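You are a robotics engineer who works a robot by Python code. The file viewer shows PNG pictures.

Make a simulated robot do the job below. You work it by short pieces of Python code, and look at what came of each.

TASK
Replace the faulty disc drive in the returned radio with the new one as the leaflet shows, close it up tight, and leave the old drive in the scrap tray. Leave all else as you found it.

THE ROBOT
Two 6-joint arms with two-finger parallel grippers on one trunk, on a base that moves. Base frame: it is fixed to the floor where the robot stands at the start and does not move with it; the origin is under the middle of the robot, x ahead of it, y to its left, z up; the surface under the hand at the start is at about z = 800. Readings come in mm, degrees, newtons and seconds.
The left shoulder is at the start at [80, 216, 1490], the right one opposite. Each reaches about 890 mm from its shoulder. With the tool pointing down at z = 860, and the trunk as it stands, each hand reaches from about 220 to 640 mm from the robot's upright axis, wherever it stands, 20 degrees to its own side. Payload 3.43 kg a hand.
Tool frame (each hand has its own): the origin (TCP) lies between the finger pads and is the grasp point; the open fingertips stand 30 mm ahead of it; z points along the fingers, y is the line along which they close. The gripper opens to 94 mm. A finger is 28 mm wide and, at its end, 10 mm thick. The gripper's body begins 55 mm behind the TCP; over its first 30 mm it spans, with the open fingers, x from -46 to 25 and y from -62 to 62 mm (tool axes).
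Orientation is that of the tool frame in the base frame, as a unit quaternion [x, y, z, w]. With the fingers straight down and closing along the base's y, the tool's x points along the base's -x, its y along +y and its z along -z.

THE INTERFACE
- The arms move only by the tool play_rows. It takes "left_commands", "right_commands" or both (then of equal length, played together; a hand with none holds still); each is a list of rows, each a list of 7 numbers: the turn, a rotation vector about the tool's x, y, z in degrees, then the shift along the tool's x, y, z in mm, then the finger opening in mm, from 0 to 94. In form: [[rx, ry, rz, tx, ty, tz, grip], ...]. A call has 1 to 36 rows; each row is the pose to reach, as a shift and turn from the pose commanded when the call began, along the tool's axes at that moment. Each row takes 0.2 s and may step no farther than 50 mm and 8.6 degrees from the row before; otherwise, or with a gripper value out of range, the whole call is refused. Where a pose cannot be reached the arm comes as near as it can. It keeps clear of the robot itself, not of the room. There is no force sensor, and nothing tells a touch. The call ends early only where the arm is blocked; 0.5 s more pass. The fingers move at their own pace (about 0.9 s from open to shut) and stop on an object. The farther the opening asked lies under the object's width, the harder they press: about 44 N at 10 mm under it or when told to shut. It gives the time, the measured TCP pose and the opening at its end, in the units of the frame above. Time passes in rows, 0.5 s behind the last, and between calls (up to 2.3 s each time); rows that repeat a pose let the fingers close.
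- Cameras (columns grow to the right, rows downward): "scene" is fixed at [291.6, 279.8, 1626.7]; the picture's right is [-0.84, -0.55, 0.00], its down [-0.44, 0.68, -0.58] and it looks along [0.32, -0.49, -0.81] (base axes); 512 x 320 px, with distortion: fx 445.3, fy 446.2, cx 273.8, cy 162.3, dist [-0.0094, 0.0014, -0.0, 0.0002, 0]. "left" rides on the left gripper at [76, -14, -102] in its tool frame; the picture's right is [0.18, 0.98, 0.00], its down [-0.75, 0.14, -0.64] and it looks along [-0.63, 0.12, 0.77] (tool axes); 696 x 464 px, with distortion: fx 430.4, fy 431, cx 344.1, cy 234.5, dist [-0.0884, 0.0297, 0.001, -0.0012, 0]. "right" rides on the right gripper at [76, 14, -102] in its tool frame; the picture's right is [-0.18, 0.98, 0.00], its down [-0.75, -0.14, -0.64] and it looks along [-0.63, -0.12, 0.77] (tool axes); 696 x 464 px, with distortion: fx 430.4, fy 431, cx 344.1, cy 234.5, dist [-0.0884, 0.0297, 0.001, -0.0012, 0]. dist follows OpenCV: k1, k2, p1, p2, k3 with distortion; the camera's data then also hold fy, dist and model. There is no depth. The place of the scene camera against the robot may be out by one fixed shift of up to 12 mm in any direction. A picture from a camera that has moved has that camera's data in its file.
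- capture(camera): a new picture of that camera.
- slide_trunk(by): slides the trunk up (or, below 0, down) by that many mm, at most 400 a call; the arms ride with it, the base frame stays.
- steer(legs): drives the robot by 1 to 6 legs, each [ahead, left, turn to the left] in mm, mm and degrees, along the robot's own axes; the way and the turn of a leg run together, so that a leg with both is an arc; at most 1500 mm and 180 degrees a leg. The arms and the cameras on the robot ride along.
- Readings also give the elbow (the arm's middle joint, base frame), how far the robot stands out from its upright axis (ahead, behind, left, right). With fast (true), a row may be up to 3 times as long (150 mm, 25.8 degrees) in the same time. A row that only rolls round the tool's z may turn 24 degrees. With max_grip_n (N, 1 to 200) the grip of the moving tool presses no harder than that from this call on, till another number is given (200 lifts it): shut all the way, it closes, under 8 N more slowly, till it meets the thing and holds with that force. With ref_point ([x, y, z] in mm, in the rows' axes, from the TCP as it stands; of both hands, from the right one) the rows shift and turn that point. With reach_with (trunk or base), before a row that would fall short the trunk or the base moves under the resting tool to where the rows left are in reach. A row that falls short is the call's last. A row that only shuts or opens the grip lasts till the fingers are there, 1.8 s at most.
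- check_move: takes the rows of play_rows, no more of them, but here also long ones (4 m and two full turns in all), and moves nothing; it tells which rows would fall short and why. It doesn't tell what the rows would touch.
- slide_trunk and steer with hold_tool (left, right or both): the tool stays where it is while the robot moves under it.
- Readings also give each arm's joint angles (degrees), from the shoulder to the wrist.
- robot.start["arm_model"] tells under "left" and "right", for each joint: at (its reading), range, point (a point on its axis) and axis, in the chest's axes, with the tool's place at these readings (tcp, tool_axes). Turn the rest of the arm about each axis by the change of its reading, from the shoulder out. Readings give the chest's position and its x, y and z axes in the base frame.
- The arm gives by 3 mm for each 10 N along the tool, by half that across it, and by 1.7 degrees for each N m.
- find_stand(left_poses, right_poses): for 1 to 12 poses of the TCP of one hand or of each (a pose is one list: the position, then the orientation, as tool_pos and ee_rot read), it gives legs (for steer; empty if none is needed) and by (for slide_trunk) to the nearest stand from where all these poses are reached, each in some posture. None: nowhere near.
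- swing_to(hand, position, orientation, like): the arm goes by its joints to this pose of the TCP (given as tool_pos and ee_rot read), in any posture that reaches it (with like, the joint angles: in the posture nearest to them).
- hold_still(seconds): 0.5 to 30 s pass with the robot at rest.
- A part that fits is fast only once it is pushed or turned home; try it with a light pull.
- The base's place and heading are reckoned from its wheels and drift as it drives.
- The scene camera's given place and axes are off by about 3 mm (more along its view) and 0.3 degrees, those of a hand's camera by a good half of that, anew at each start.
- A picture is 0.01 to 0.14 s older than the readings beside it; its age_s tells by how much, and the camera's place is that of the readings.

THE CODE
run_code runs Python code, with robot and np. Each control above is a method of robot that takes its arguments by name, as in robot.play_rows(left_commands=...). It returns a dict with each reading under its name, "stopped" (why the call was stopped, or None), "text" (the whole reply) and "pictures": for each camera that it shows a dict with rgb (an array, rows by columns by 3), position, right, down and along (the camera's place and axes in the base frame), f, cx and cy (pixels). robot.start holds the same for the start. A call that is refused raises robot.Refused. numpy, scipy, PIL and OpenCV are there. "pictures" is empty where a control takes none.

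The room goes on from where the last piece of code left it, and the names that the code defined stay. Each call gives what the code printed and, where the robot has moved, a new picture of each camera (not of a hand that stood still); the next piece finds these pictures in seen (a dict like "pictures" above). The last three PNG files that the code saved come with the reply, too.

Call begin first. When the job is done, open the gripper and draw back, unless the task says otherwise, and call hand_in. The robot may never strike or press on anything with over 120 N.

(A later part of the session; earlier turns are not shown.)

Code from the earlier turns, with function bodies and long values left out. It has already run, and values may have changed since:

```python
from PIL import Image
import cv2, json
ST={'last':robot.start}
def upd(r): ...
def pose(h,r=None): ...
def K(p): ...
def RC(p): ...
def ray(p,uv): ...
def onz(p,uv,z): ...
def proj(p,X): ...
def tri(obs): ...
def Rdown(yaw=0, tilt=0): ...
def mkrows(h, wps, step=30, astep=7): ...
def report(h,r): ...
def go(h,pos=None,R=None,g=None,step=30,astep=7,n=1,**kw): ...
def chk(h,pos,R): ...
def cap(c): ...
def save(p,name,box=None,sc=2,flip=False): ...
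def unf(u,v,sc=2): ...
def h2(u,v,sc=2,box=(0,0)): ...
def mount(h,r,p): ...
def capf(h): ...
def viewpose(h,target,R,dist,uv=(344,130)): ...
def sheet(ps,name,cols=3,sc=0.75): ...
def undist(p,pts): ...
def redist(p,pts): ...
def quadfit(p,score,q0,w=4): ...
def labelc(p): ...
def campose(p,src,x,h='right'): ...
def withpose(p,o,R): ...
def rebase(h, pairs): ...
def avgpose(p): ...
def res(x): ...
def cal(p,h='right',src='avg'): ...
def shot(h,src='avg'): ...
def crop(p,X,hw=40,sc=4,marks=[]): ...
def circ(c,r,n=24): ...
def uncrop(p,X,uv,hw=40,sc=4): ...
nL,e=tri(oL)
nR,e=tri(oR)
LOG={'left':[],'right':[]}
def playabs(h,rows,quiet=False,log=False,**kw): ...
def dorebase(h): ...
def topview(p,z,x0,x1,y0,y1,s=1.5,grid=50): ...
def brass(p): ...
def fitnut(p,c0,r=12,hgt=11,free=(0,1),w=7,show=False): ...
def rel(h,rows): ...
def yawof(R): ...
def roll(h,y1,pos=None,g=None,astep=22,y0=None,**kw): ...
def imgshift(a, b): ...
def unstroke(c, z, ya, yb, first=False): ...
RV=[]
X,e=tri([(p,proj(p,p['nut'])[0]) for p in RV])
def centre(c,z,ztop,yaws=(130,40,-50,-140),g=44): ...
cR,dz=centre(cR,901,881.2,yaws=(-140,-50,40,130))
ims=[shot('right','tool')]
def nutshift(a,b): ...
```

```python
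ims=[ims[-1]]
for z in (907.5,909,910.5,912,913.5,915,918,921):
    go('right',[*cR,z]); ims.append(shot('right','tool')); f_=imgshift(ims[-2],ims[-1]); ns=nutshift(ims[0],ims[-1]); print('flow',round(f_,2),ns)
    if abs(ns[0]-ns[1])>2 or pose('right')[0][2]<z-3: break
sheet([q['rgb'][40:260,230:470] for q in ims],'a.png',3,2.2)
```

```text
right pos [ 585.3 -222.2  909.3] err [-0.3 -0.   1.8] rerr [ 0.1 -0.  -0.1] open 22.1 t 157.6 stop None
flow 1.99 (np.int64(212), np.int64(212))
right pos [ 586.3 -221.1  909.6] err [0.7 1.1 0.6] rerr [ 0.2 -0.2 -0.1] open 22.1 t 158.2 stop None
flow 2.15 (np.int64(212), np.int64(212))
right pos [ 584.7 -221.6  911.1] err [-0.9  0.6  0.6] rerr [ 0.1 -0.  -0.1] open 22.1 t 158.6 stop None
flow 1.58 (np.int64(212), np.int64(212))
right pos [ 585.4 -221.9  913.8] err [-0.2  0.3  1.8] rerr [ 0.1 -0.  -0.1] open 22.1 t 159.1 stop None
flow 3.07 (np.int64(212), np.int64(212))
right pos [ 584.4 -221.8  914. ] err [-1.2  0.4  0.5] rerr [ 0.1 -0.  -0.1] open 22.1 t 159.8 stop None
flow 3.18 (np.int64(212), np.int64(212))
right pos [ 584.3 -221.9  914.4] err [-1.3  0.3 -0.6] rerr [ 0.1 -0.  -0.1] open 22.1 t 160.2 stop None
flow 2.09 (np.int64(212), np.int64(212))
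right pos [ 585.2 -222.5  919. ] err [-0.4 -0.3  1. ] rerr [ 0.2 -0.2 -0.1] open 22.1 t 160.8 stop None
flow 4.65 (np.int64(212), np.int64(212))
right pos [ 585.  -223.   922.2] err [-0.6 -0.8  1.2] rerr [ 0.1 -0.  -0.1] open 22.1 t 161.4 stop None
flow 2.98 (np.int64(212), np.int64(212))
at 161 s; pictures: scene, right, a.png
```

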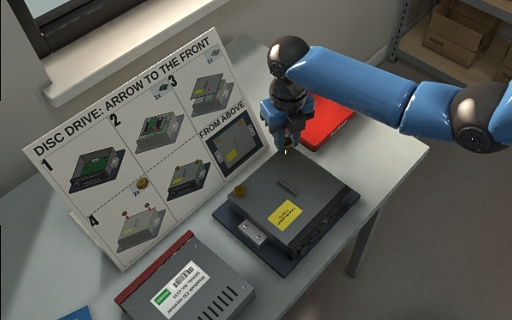

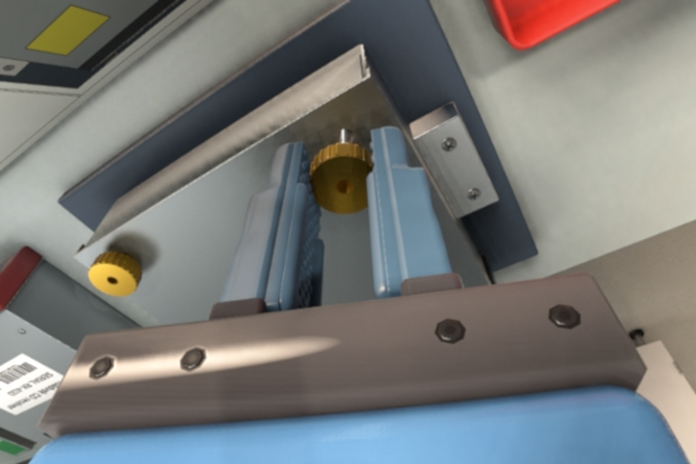

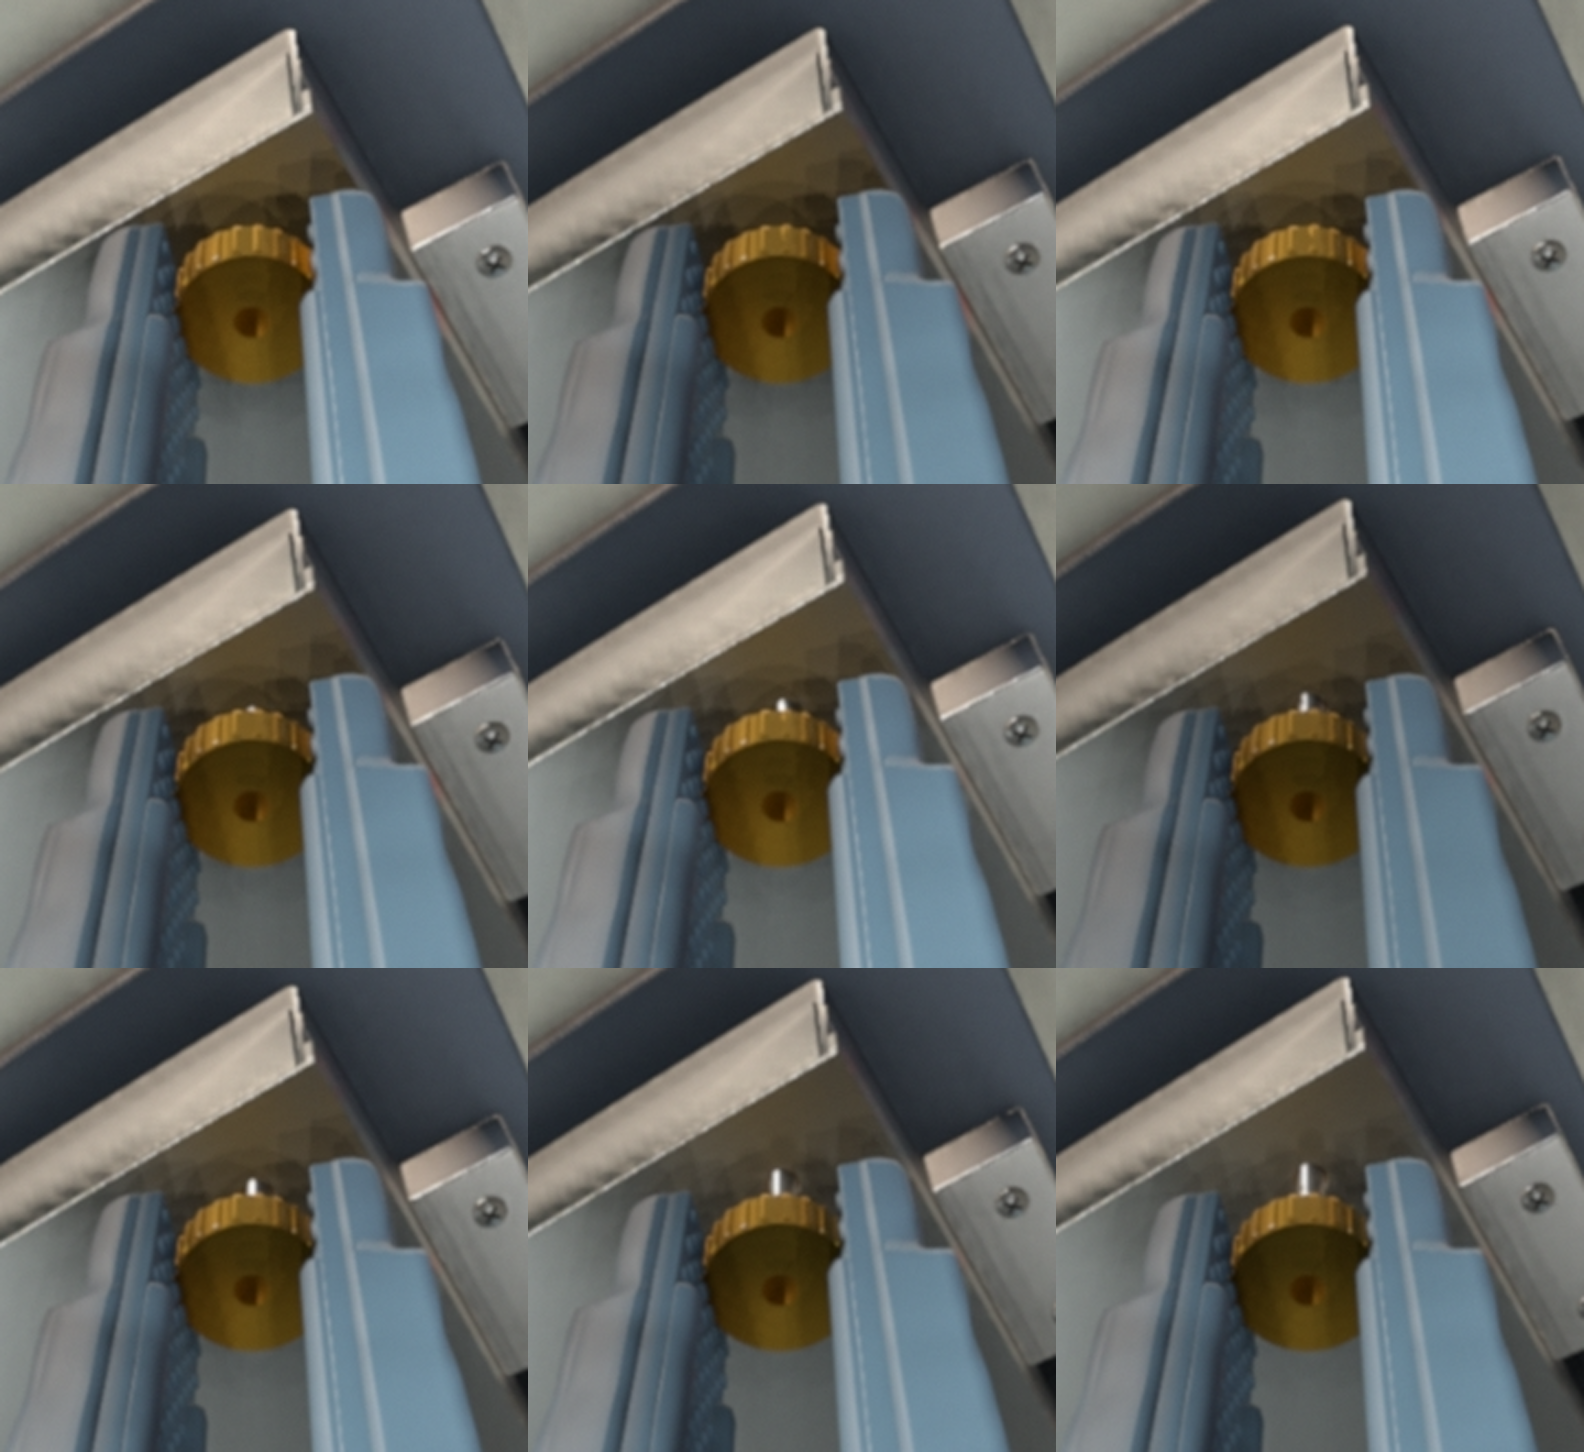

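```python
ref_lift_R=ims[-1]
go('right',[*cR,945]); roll('right',-9)
go('right',[445,30,945],step=25)
a=shot('right'); go('right',[445,30,900]); b=shot('right')
Image.fromarray(np.hstack([topview(q,801,380,620,-100,160,2.5,20) for q in (a,b)])).save('a.png')
```

```text
right pos [ 584.5 -222.8  945.5] err [-1.1 -0.6  0.5] rerr [ 0.2 -0.2 -0.1] open 22.1 t 162.5 stop None
right pos [ 585.1 -222.5  944.4] err [-0.5 -0.3 -0.6] rerr [-0.1  0.  -0.4] open 22.1 t 164.6 stop None
right pos [442.6  28.1 945.5] err [-2.4 -1.9  0.5] rerr [ 0.   0.  -0.4] open 22.1 t 167.5 stop None
right pos [443.5  30.1 899.6] err [-1.5  0.1 -0.4] rerr [-0.1  0.  -0.4] open 22.1 t 168.4 stop None
at 168 s; pictures: scene, right, a.png
```

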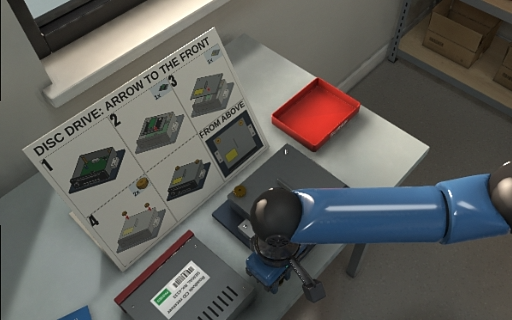

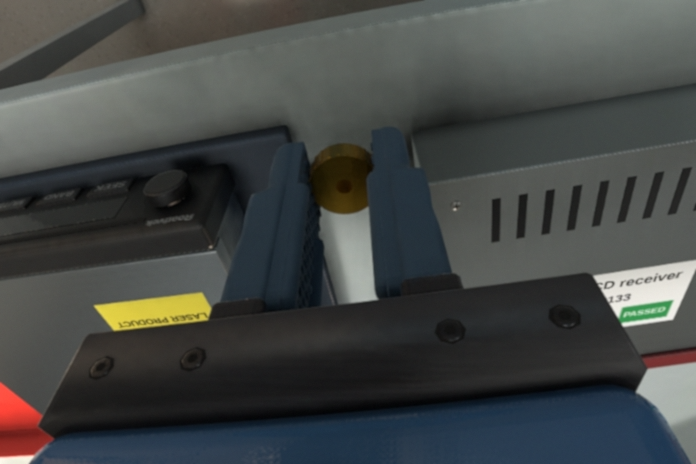

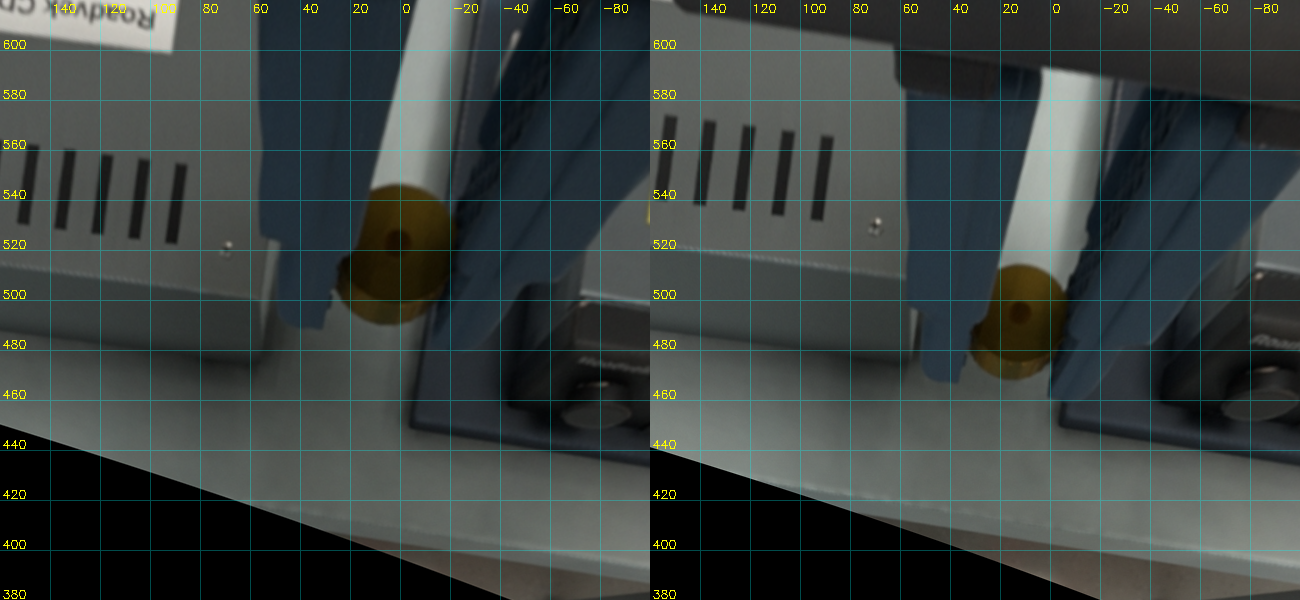

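```python
A=np.array([448.5,38.])
go('right',[*A,845],Rdown(-9),step=15)
for z in (838,836,834,832,830,828,826):
    go('right',[*A,z])
    if pose('right')[0][2]-z>2.6: break
a=shot('right','tool'); save(a,'a.png',(200,40,500,280),3)
```

```text
right pos [445.8  38.1 844.6] err [-2.7  0.1 -0.4] rerr [-0.1  0.  -0.4] open 22.1 t 169.7 stop None
right pos [446.4  35.7 837.9] err [-2.1 -2.3 -0.1] rerr [-0.1  0.  -0.4] open 22.1 t 170.2 stop None
right pos [447.1  37.2 837.5] err [-1.4 -0.8  1.5] rerr [-0.1  0.  -0.4] open 22.1 t 170.9 stop None
right pos [447.8  37.8 833.3] err [-0.7 -0.2 -0.7] rerr [-0.1  0.  -0.4] open 22.1 t 171.3 stop None
right pos [446.8  37.1 830.7] err [-1.7 -0.9 -1.3] rerr [ 0.   0.  -0.4] open 22.1 t 171.8 stop None
right pos [446.8  37.1 830.7] err [-1.7 -0.9  0.7] rerr [-0.1  0.  -0.4] open 22.1 t 172.3 stop None
right pos [446.8  37.1 830.7] err [-1.7 -0.9  2.7] rerr [-0.1  0.  -0.4] open 22.1 t 172.8 stop None
at 173 s; pictures: scene, right, a.png
```

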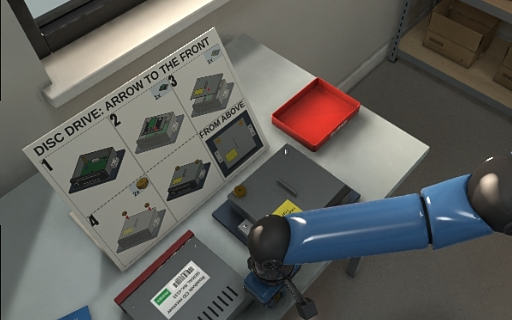

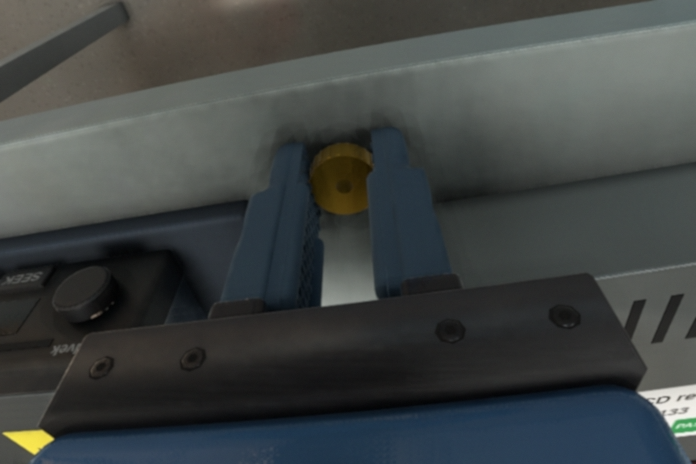

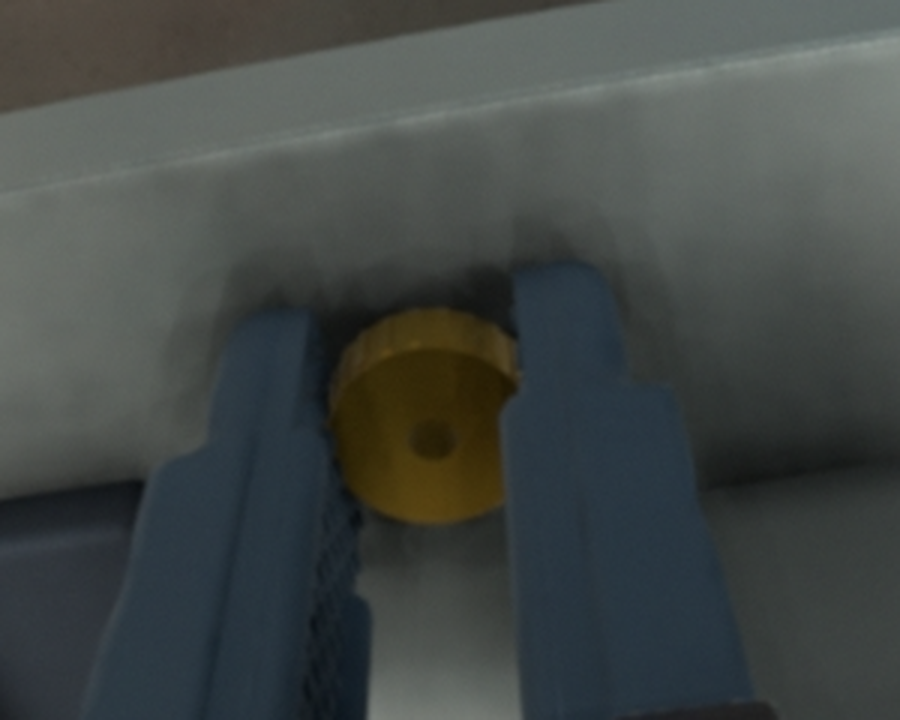

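```python
go('right',[*A,831.5]); go('right',g=38,n=4)
a=shot('right','tool')
go('right',[*A,860],step=10); b=shot('right','tool')
go('right',[*A,940],g=44)
go('right',[606,-84.5,940],step=25)
print(ST['last']['right_joint angles'])
roll('right',-130)
print(ST['last']['right_joint angles'],ST['last']["right joints allow a turn about the tool's z of"])
cL,dz=centre([607,-84],915,878.4,yaws=(-130,-40,50,140))
sheet([q['rgb'][40:260,230:470] for q in (a,b)],'a.png',2,2.2)
```

```text
right pos [447.1  37.2 830.7] err [-1.4 -0.8 -0.8] rerr [ 0.   0.1 -0.4] open 22.1 t 173.3 stop None
right pos [447.4  36.7 831.7] err [-1.1 -1.3  0.2] rerr [ 0.   0.1 -0.4] open 38.3 t 174.7 stop None
right pos [446.4  37.3 860.7] err [-2.1 -0.7  0.7] rerr [ 0.   0.1 -0.4] open 38.3 t 175.8 stop None
right pos [448.   39.1 940.6] err [-0.5  1.1  0.6] rerr [-0.1  0.1 -0.4] open 44.2 t 176.8 stop None
right pos [604.1 -86.3 939.6] err [-1.9 -1.8 -0.4] rerr [-0.1  0.1 -0.4] open 44.2 t 178.9 stop None
[-13.8, 32.4, 0.0, 53.6, 0.1, -86.1, 22.5]
right pos [605.1 -83.9 940. ] err [-0.9  0.6  0. ] rerr [0.4 0.  0.1] open 44.2 t 180.6 stop None
[-13.9, 32.8, 0.0, 53.0, 0.2, -86.0, 144.0] [20.0, -310.0]
offs [[-0.1, 0.1], [0.4, -0.7], [0.2, 0.2], [0.3, -0.7]] mean [ 0.2 -0.2] dz [ 0.4 -0.5  0.  -1.5]
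at 186 s; pictures: scene, right, a.png
```

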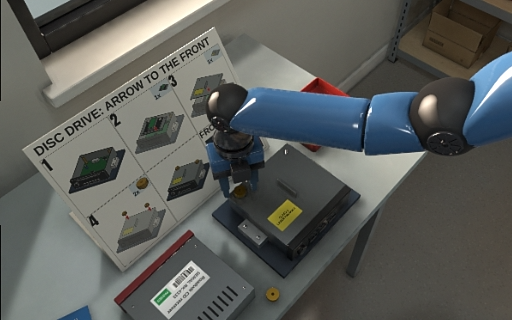

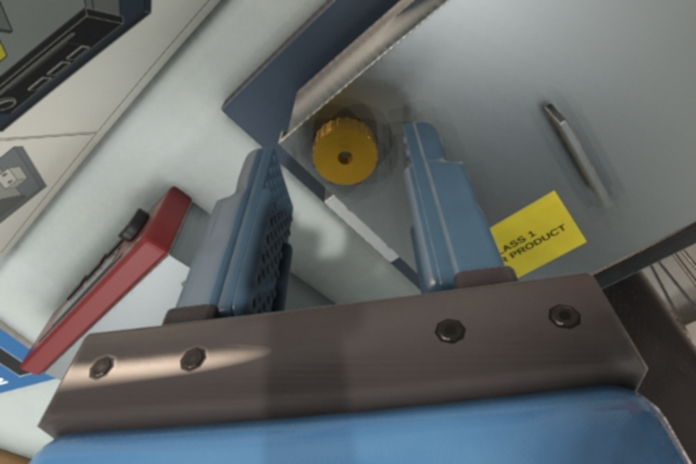

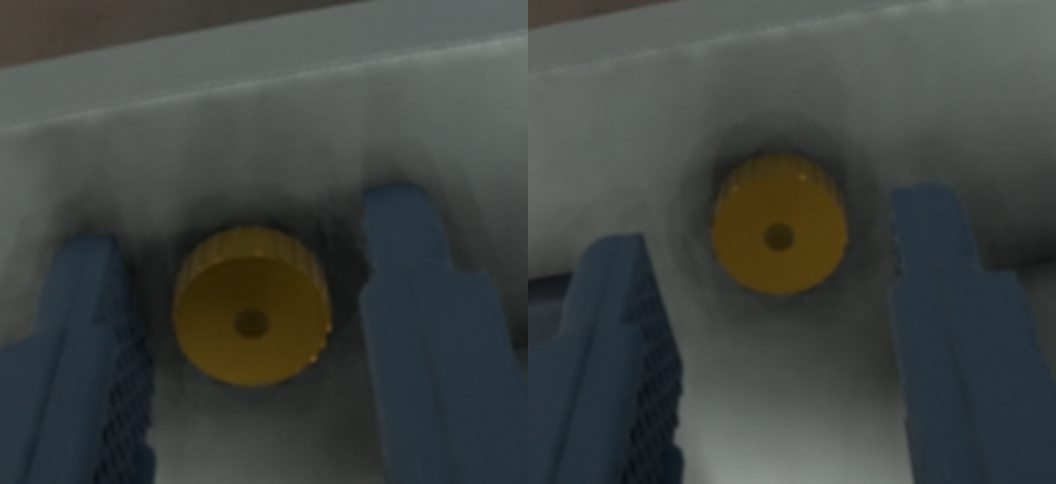

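```python
roll('right',-135,quiet=True); go('right',[*cL,897.5],step=6)
ims=[]
def unstroke(c,z,ya,yb,i):
    go('right',[*c,z],quiet=True)
    if i>0:
        go('right',g=36,quiet=True); roll('right',ya,quiet=True)
    go('right',g=0,quiet=True); o0=ST['last']['right_opening']
    go('right',[*c,z+0.7],quiet=True)
    roll('right',yb,astep=15,quiet=True)
    a=shot('right','tool'); go('right',[*c,z+4.5],n=2,quiet=True); b=shot('right','tool')
    s=imgshift(a,b); print(i,'z',round(z,1),'meas',a['tool'][0],b['tool'][0],'open',o0,ST['last']['right_opening'],'flow',round(s,2),nutshift(a,b))
    return s>2.0,b
for i in range(6):
    free,b=unstroke(cL,897.5+0.35*i,-135,165,i); ims.append(b)
    if free: break
print(free)
sheet([q['rgb'][60:280,230:470] for q in ims],'a.png',3,2)
```

```text
right pos [605.5 -84.5 896.6] err [-1.7 -0.3 -0.9] rerr [ 0.2 -0.2 -0.3] open 44.2 t 190.2 stop None
0 z 897.5 meas [605.7 -83.7 897.4] [605.8 -83.7 897.4] open 22.2 22.2 flow 1.72 (np.int64(210), np.int64(210))
1 z 897.9 meas [606.5 -84.4 899.5] [606.5 -84.4 899.5] open 22.4 22.4 flow 1.8 (np.int64(209), np.int64(209))
2 z 898.2 meas [606.  -84.2 897.8] [606.  -84.2 897.8] open 22.6 22.6 flow 1.77 (np.int64(211), np.int64(212))
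3 z 898.5 meas [606.1 -83.  899. ] [606.2 -83.  899. ] open 22.6 22.6 flow 1.12 (np.int64(209), np.int64(209))
4 z 898.9 meas [606.1 -84.3 899.4] [604.4 -84.8 903.5] open 22.4 22.4 flow 5.79 (np.int64(211), np.int64(211))
True
at 242 s; pictures: scene, right, a.png
```

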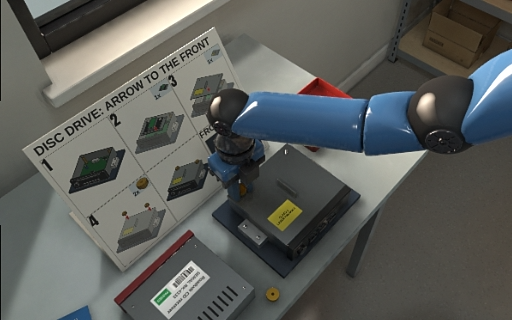

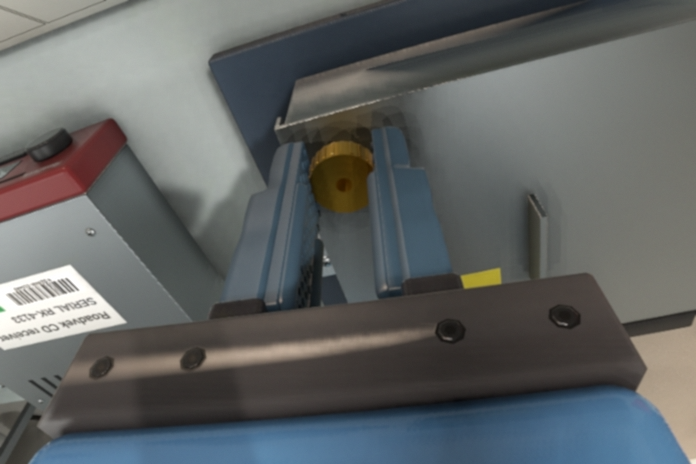

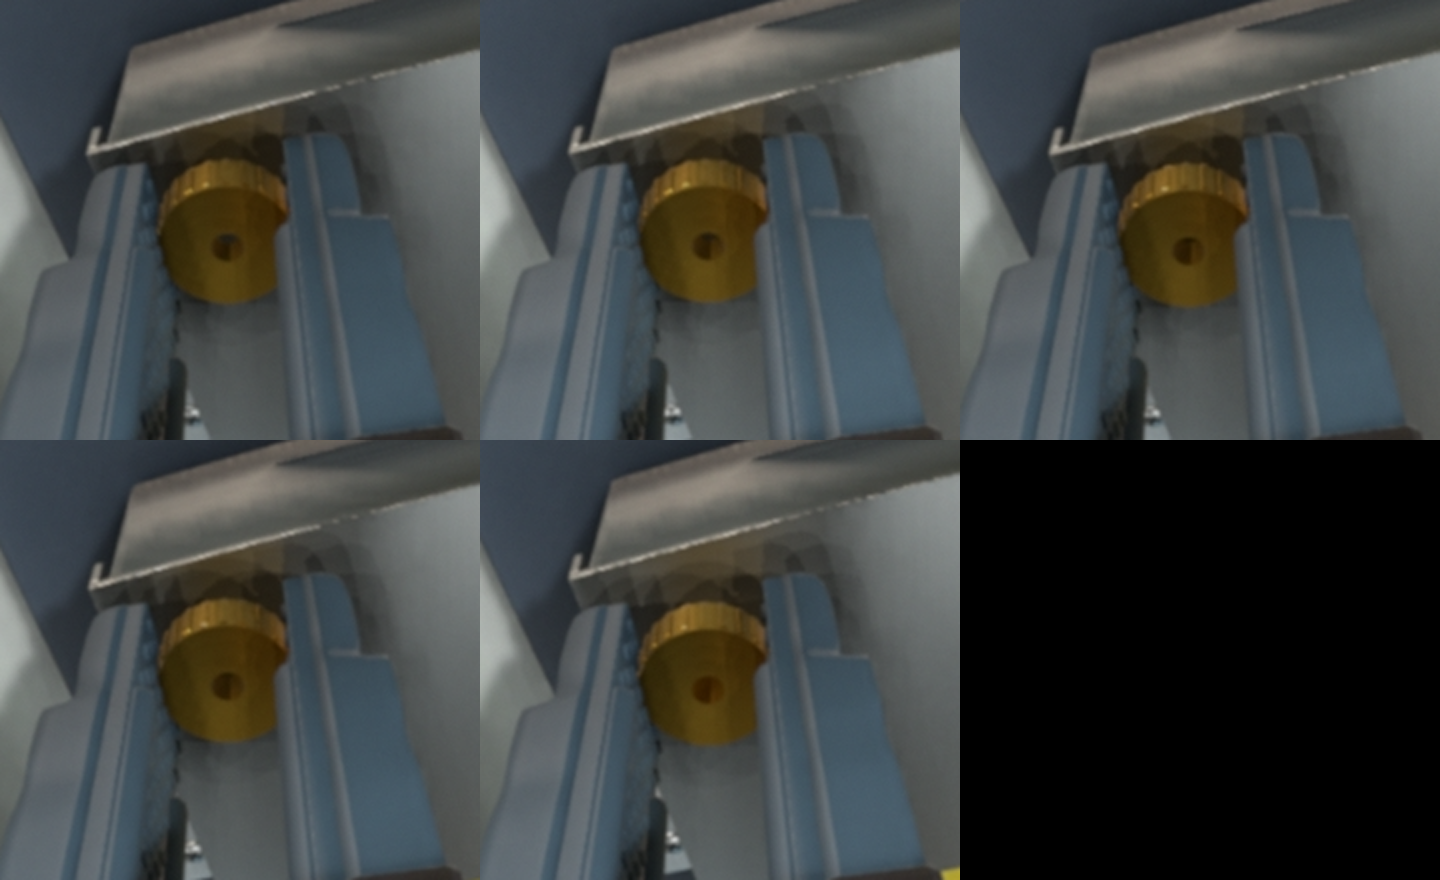

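```python
ims=[b]
for z in (905,906.5,908,909.5,911,912.5,915,918,921):
    go('right',[*cL,z]); ims.append(shot('right','tool')); f_=imgshift(ims[-2],ims[-1]); ns=nutshift(ims[0],ims[-1]); print('flow',round(f_,2),ns)
    if abs(ns[0]-ns[1])>2 or pose('right')[0][2]<z-3: break
sheet([q['rgb'][40:260,230:470] for q in ims],'a.png',4,1.7)
```

```text
right pos [605.5 -84.3 905.3] err [-1.7 -0.1  0.3] rerr [-0.   0.  -0.1] open 22.4 t 242.0 stop None
flow 2.29 (np.int64(211), np.int64(211))
right pos [606. -84. 907.] err [-1.2  0.2  0.5] rerr [-0.   0.  -0.1] open 22.4 t 242.5 stop None
flow 2.34 (np.int64(211), np.int64(211))
right pos [605.6 -84.2 908.4] err [-1.6  0.   0.4] rerr [-0.   0.  -0.1] open 22.4 t 243.1 stop None
flow 1.82 (np.int64(211), np.int64(211))
right pos [606.2 -83.6 909.9] err [-1.   0.6  0.4] rerr [-0.   0.  -0.1] open 22.4 t 243.5 stop None
flow 3.52 (np.int64(211), np.int64(211))
right pos [607.  -84.6 911.5] err [-0.2 -0.4  0.5] rerr [-0.   0.  -0.1] open 22.4 t 244.0 stop None
flow 2.01 (np.int64(211), np.int64(210))
right pos [605.  -83.6 913.8] err [-2.2  0.6  1.3] rerr [-0.   0.  -0.1] open 22.4 t 244.7 stop None
flow 4.65 (np.int64(211), np.int64(210))
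right pos [605.8 -84.9 915.8] err [-1.4 -0.7  0.8] rerr [-0.   0.  -0.1] open 22.4 t 245.1 stop None
flow 2.61 (np.int64(211), np.int64(210))
right pos [605.5 -85.  918. ] err [-1.7 -0.8  0. ] rerr [-0.   0.  -0.1] open 22.4 t 245.6 stop None
flow 3.66 (np.int64(211), np.int64(210))
right pos [605.2 -84.  921.7] err [-2.   0.2  0.7] rerr [-0.   0.  -0.1] open 22.4 t 246.3 stop None
flow 3.52 (np.int64(211), np.int64(210))
at 246 s; pictures: scene, right, a.png
```

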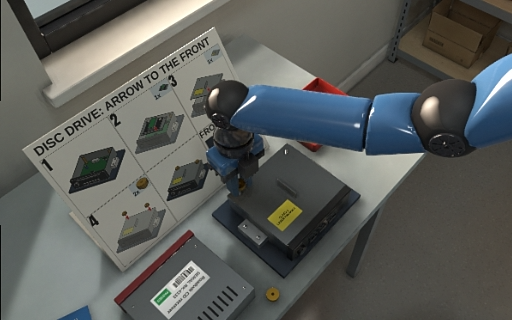

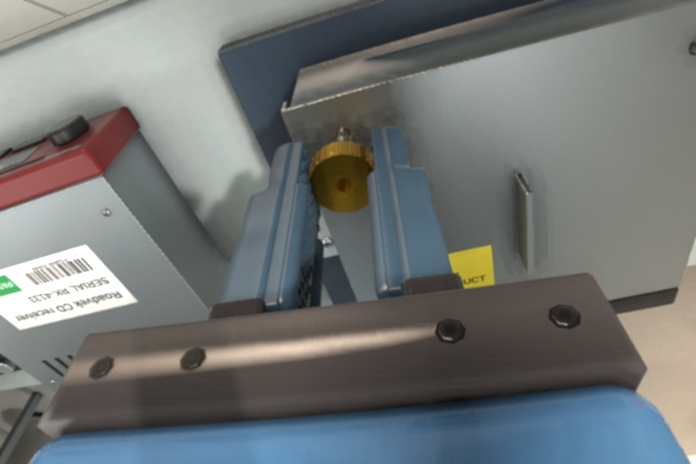

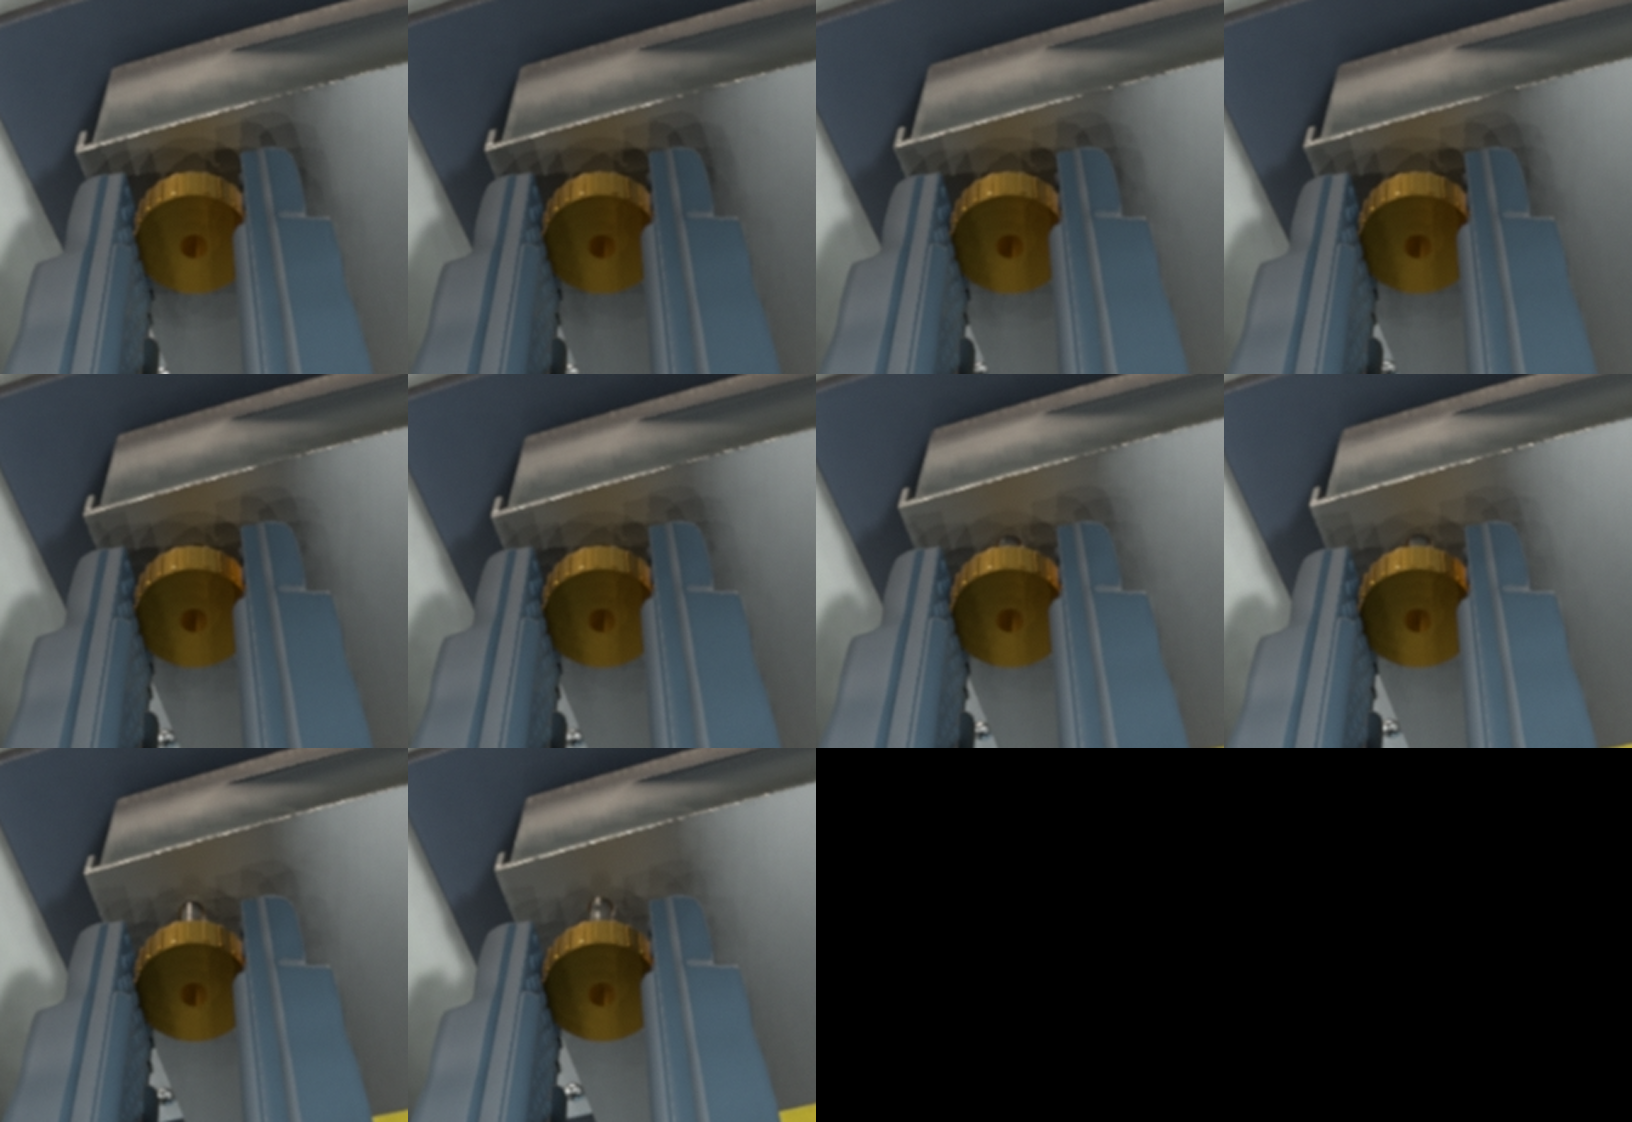

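```python
ref_lift_L=ims[-1]
go('right',[*cL,945]); roll('right',-9)
B=np.array([456.,99.])
go('right',[*B,945],step=25); go('right',[*B,845],step=20)
a=shot('right','tool')
for z in (837,834,832,830,828):
    go('right',[*B,z])
    if pose('right')[0][2]-z>2.0 and z<833: break
b=shot('right','tool')
sheet([a,b],'a.png',2,1)
```

```text
right pos [604.9 -84.1 946.3] err [-2.3  0.1  1.3] rerr [-0.   0.  -0.1] open 22.4 t 246.9 stop None
right pos [605.3 -84.7 946.1] err [-1.9 -0.5  1.1] rerr [-0.1 -0.1 -0.3] open 22.4 t 249.0 stop None
right pos [453.6 100.  945.1] err [-2.4  1.   0.1] rerr [ 0.   0.  -0.4] open 22.4 t 251.6 stop None
right pos [454.   99.4 844.7] err [-2.   0.4 -0.3] rerr [ 0.   0.  -0.4] open 22.4 t 253.1 stop None
right pos [455.8  99.4 837.6] err [-0.2  0.4  0.6] rerr [ 0.   0.  -0.4] open 22.4 t 253.6 stop None
right pos [454.   98.7 834.9] err [-2.  -0.3  0.9] rerr [-0.  -0.1 -0.4] open 22.4 t 254.2 stop None
right pos [454.5  98.8 832.7] err [-1.5 -0.2  0.7] rerr [-0.  -0.1 -0.4] open 22.4 t 254.9 stop None
right pos [454.4  98.7 832.5] err [-1.6 -0.3  2.5] rerr [-0.  -0.2 -0.4] open 22.4 t 255.3 stop None
at 255 s; pictures: scene, right, a.png
```

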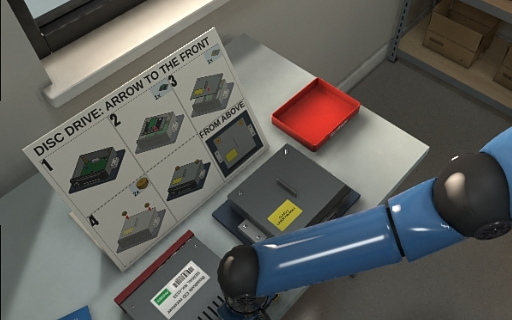

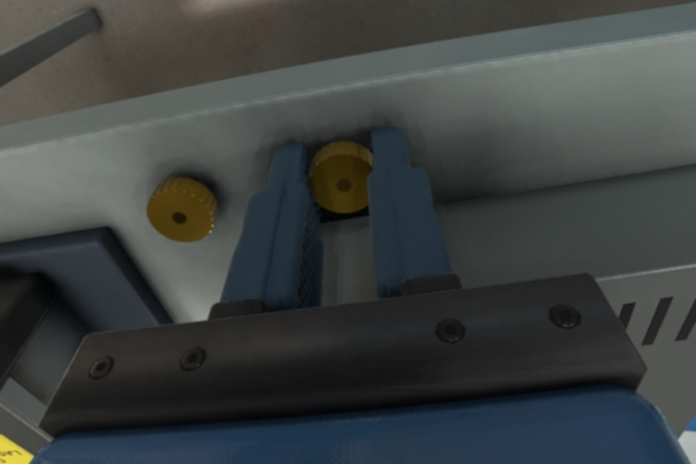

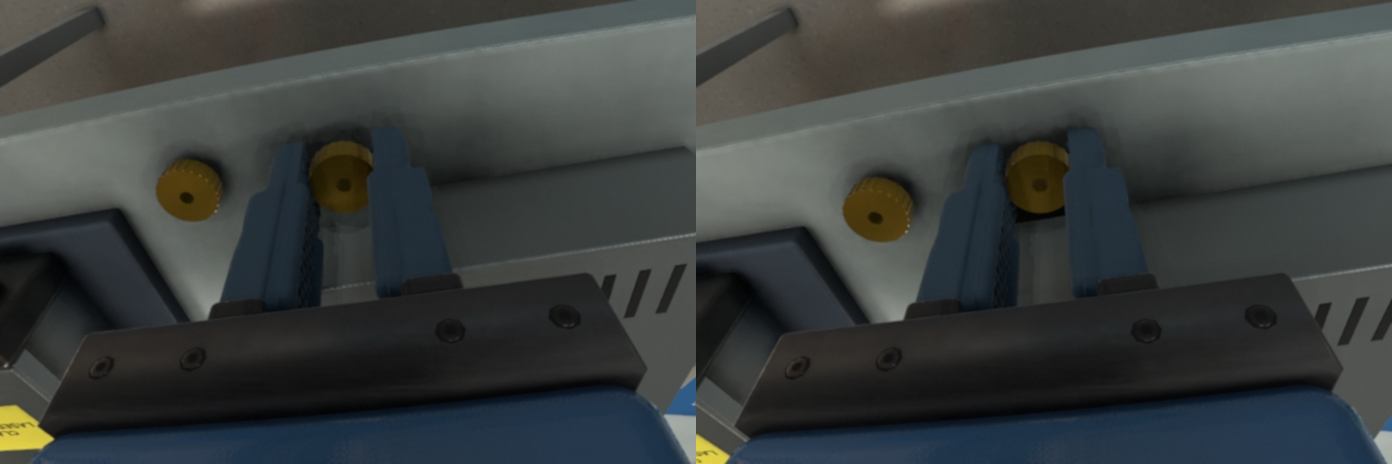

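```python
go('right',[*B,832]); go('right',g=38,n=4); go('right',[*B,860],step=10); go('right',[*B,950],g=94)
LOG['right']=[]
LV=[]
for pos,y in [([520,-90,960],-9),([520,-200,960],-9),([560,-150,940],-9),([540,-140,945],81),([540,-150,945],-99),([470,-140,960],-9)]:
    go('right',pos,Rdown(y),log=True); LV.append(shot('right','tool'))
dorebase('right')
def tv(p,z,c,hw,s=4,ang=-9,grid=10):
    # top view in the radio's frame: up = ahead
    n=int(2*hw*s); a_=(hw-(np.arange(n)+.5)/s); X,Y=np.meshgrid(a_,a_,indexing='ij'); ca,sa=np.cos(np.radians(ang)),np.sin(np.radians(ang))
    Wp=np.c_[(c[0]+ca*X-sa*Y).ravel(),(c[1]+sa*X+ca*Y).ravel(),np.full(X.size,z)]
    Xc=(Wp-np.array(p['position']))@RC(p); n_=Xc[:,:2]/Xc[:,2:]; k1,k2,p1,p2,k3=p['dist']; r2=(n_**2).sum(1); d=1+k1*r2+k2*r2**2
    u=(n_[:,0]*d+2*p1*n_[:,0]*n_[:,1]+p2*(r2+2*n_[:,0]**2))*p['f']+p['cx']; v=(n_[:,1]*d+p1*(r2+2*n_[:,1]**2)+2*p2*n_[:,0]*n_[:,1])*p['fy']+p['cy']
    u[Xc[:,2]<=0]=-9
    im=cv2.remap(p['rgb'],u.reshape(X.shape).astype(np.float32),v.reshape(X.shape).astype(np.float32),cv2.INTER_CUBIC)
    if grid:
        ov=im.copy()
        for k in range(-int(hw//grid)*grid,int(hw)+1,grid):
            q=int(round((hw-k)*s-.5)); col=(255,0,255) if k==0 else (0,255,255)
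            cv2.line(ov,(0,q),(n,q),col,1); cv2.line(ov,(q,0),(q,n),col,1)
        im=cv2.addWeighted(im,.78,ov,.22,0)
    return im
mid=(nL+nR)/2; ex=np.array([np.cos(np.radians(-9)),np.sin(np.radians(-9)),0]); ey=np.array([-ex[1],ex[0],0])
LC=mid-65*ex; print(LC)
sheet([tv(p,865.2,LC,105,2.5) for p in LV],'a.png',3,1)
sheet(LV,'b.png',2,1)
```

```text
right pos [454.3  98.7 832.5] err [-1.7 -0.3  0.5] rerr [-0.  -0.2 -0.4] open 22.4 t 255.7 stop None
right pos [453.6 100.2 832.5] err [-2.4  1.2  0.5] rerr [ 0.1 -0.1  0.1] open 38.3 t 257.0 stop None
right pos [453.6  99.6 860.1] err [-2.4  0.6  0.1] rerr [ 0.1 -0.1  0.1] open 38.3 t 258.1 stop None
right pos [453.6  98.6 951.7] err [-2.4 -0.4  1.7] rerr [ 0.2 -0.   0.1] open 93.9 t 259.2 stop None
right pos [518.  -90.6 959.7] err [-2.  -0.6 -0.3] rerr [ 0.1 -0.   0.1] open 93.9 t 261.2 stop None
right pos [ 518.2 -199.5  959.7] err [-1.8  0.5 -0.3] rerr [ 0.1 -0.   0.1] open 93.9 t 262.5 stop None
right pos [ 558.2 -149.7  939.6] err [-1.8  0.3 -0.4] rerr [ 0.2 -0.   0.1] open 93.9 t 263.6 stop None
right pos [ 538.  -139.9  945.4] err [-2.   0.1  0.4] rerr [ 0.1 -0.1  0.1] open 93.9 t 266.6 stop None
right pos [ 539.  -149.9  946.4] err [-1.   0.1  1.4] rerr [0.1 0.1 0.1] open 93.9 t 272.1 stop None
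right pos [ 467.  -140.3  960.1] err [-3.  -0.3  0.1] rerr [-0.  -0.2 -0.1] open 93.9 t 275.2 stop None
dR [-0.05, -0.03, -0.05] resid [0.59, 0.38, 0.62]
[ 530.6 -142.5  878.5]
at 275 s; pictures: scene, right, a.png, b.png
```

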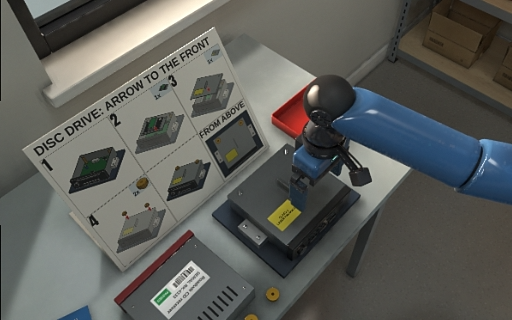

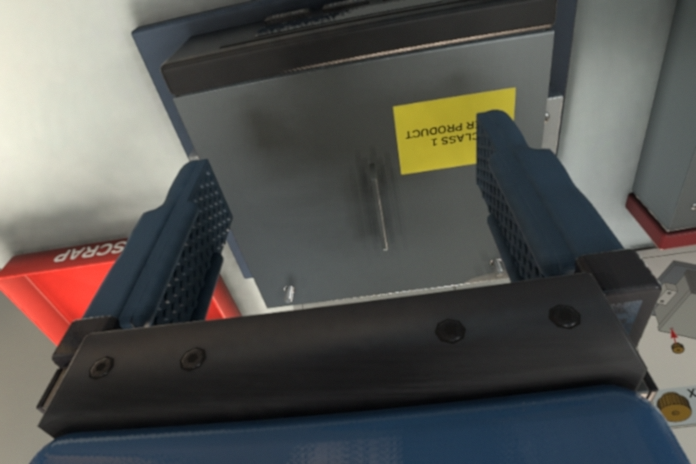

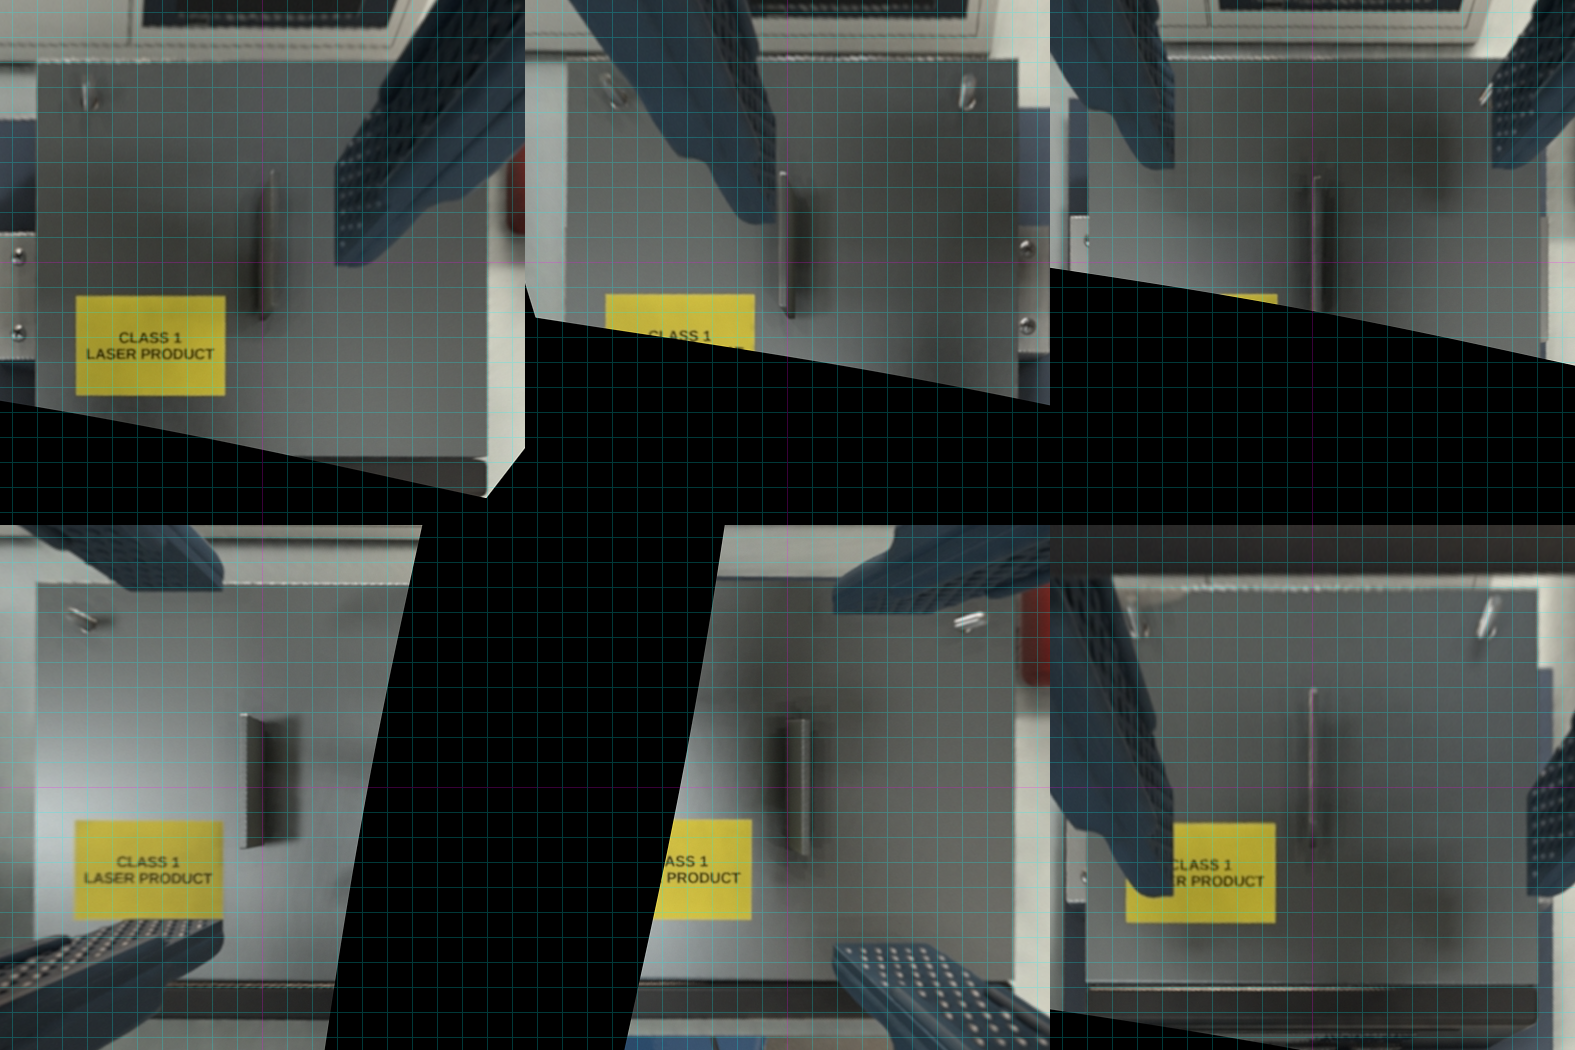

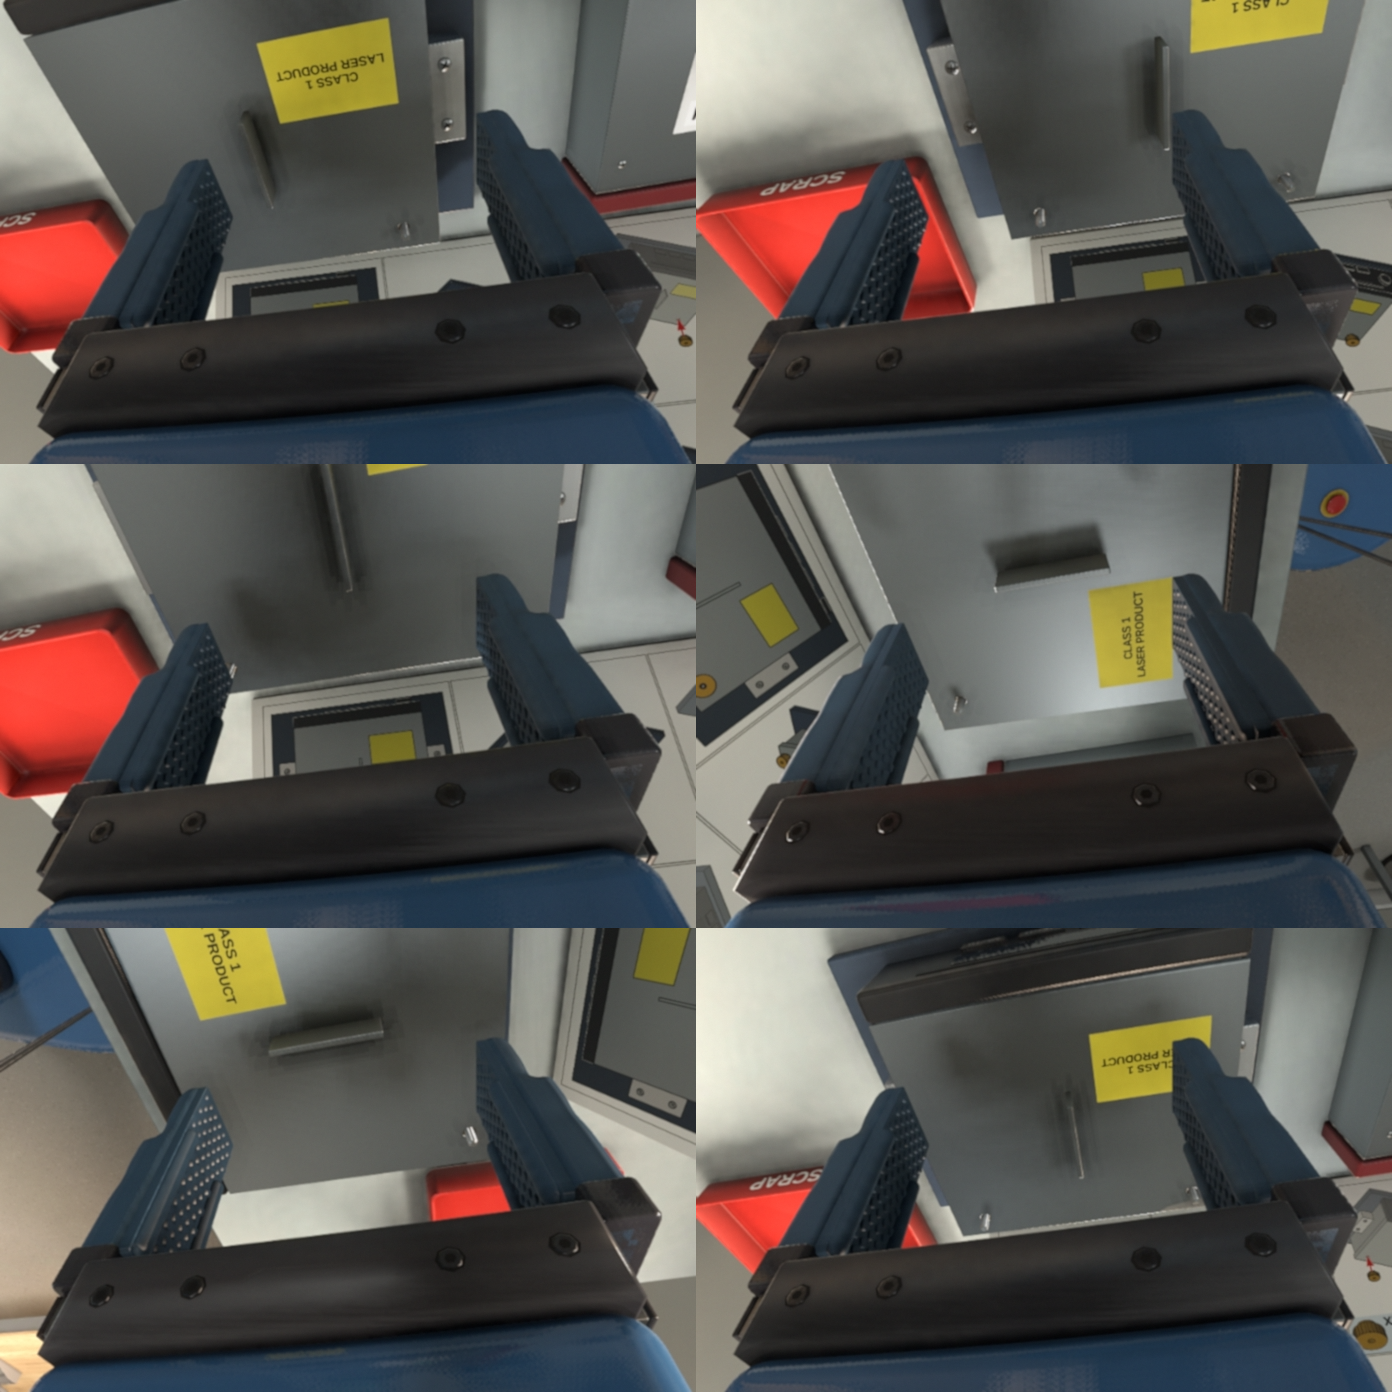

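```python
FIN=(LC+2*ex-0.4*ey)[:2]; print(FIN)
go('right',[*FIN,930],Rdown(-9),g=24,log=True)
go('right',[*FIN,897.5],step=8,log=True)
a=shot('right','tool'); T=a['tool'][0]
Image.fromarray(tv(a,865.2,T[:2],50,7)).save('a.png'); 
Image.fromarray(tv(a,879,T[:2],50,7)).save('b.png'); 
```

```text
[ 532.5 -143.2]
right pos [ 531.6 -141.6  931.2] err [-0.9  1.6  1.2] rerr [-0.   0.   0.1] open 23.9 t 276.6 stop None
right pos [ 531.5 -143.5  897.4] err [-1.  -0.3 -0.1] rerr [-0.   0.   0.1] open 23.9 t 278.0 stop None
at 278 s; pictures: scene, right, a.png, b.png
```

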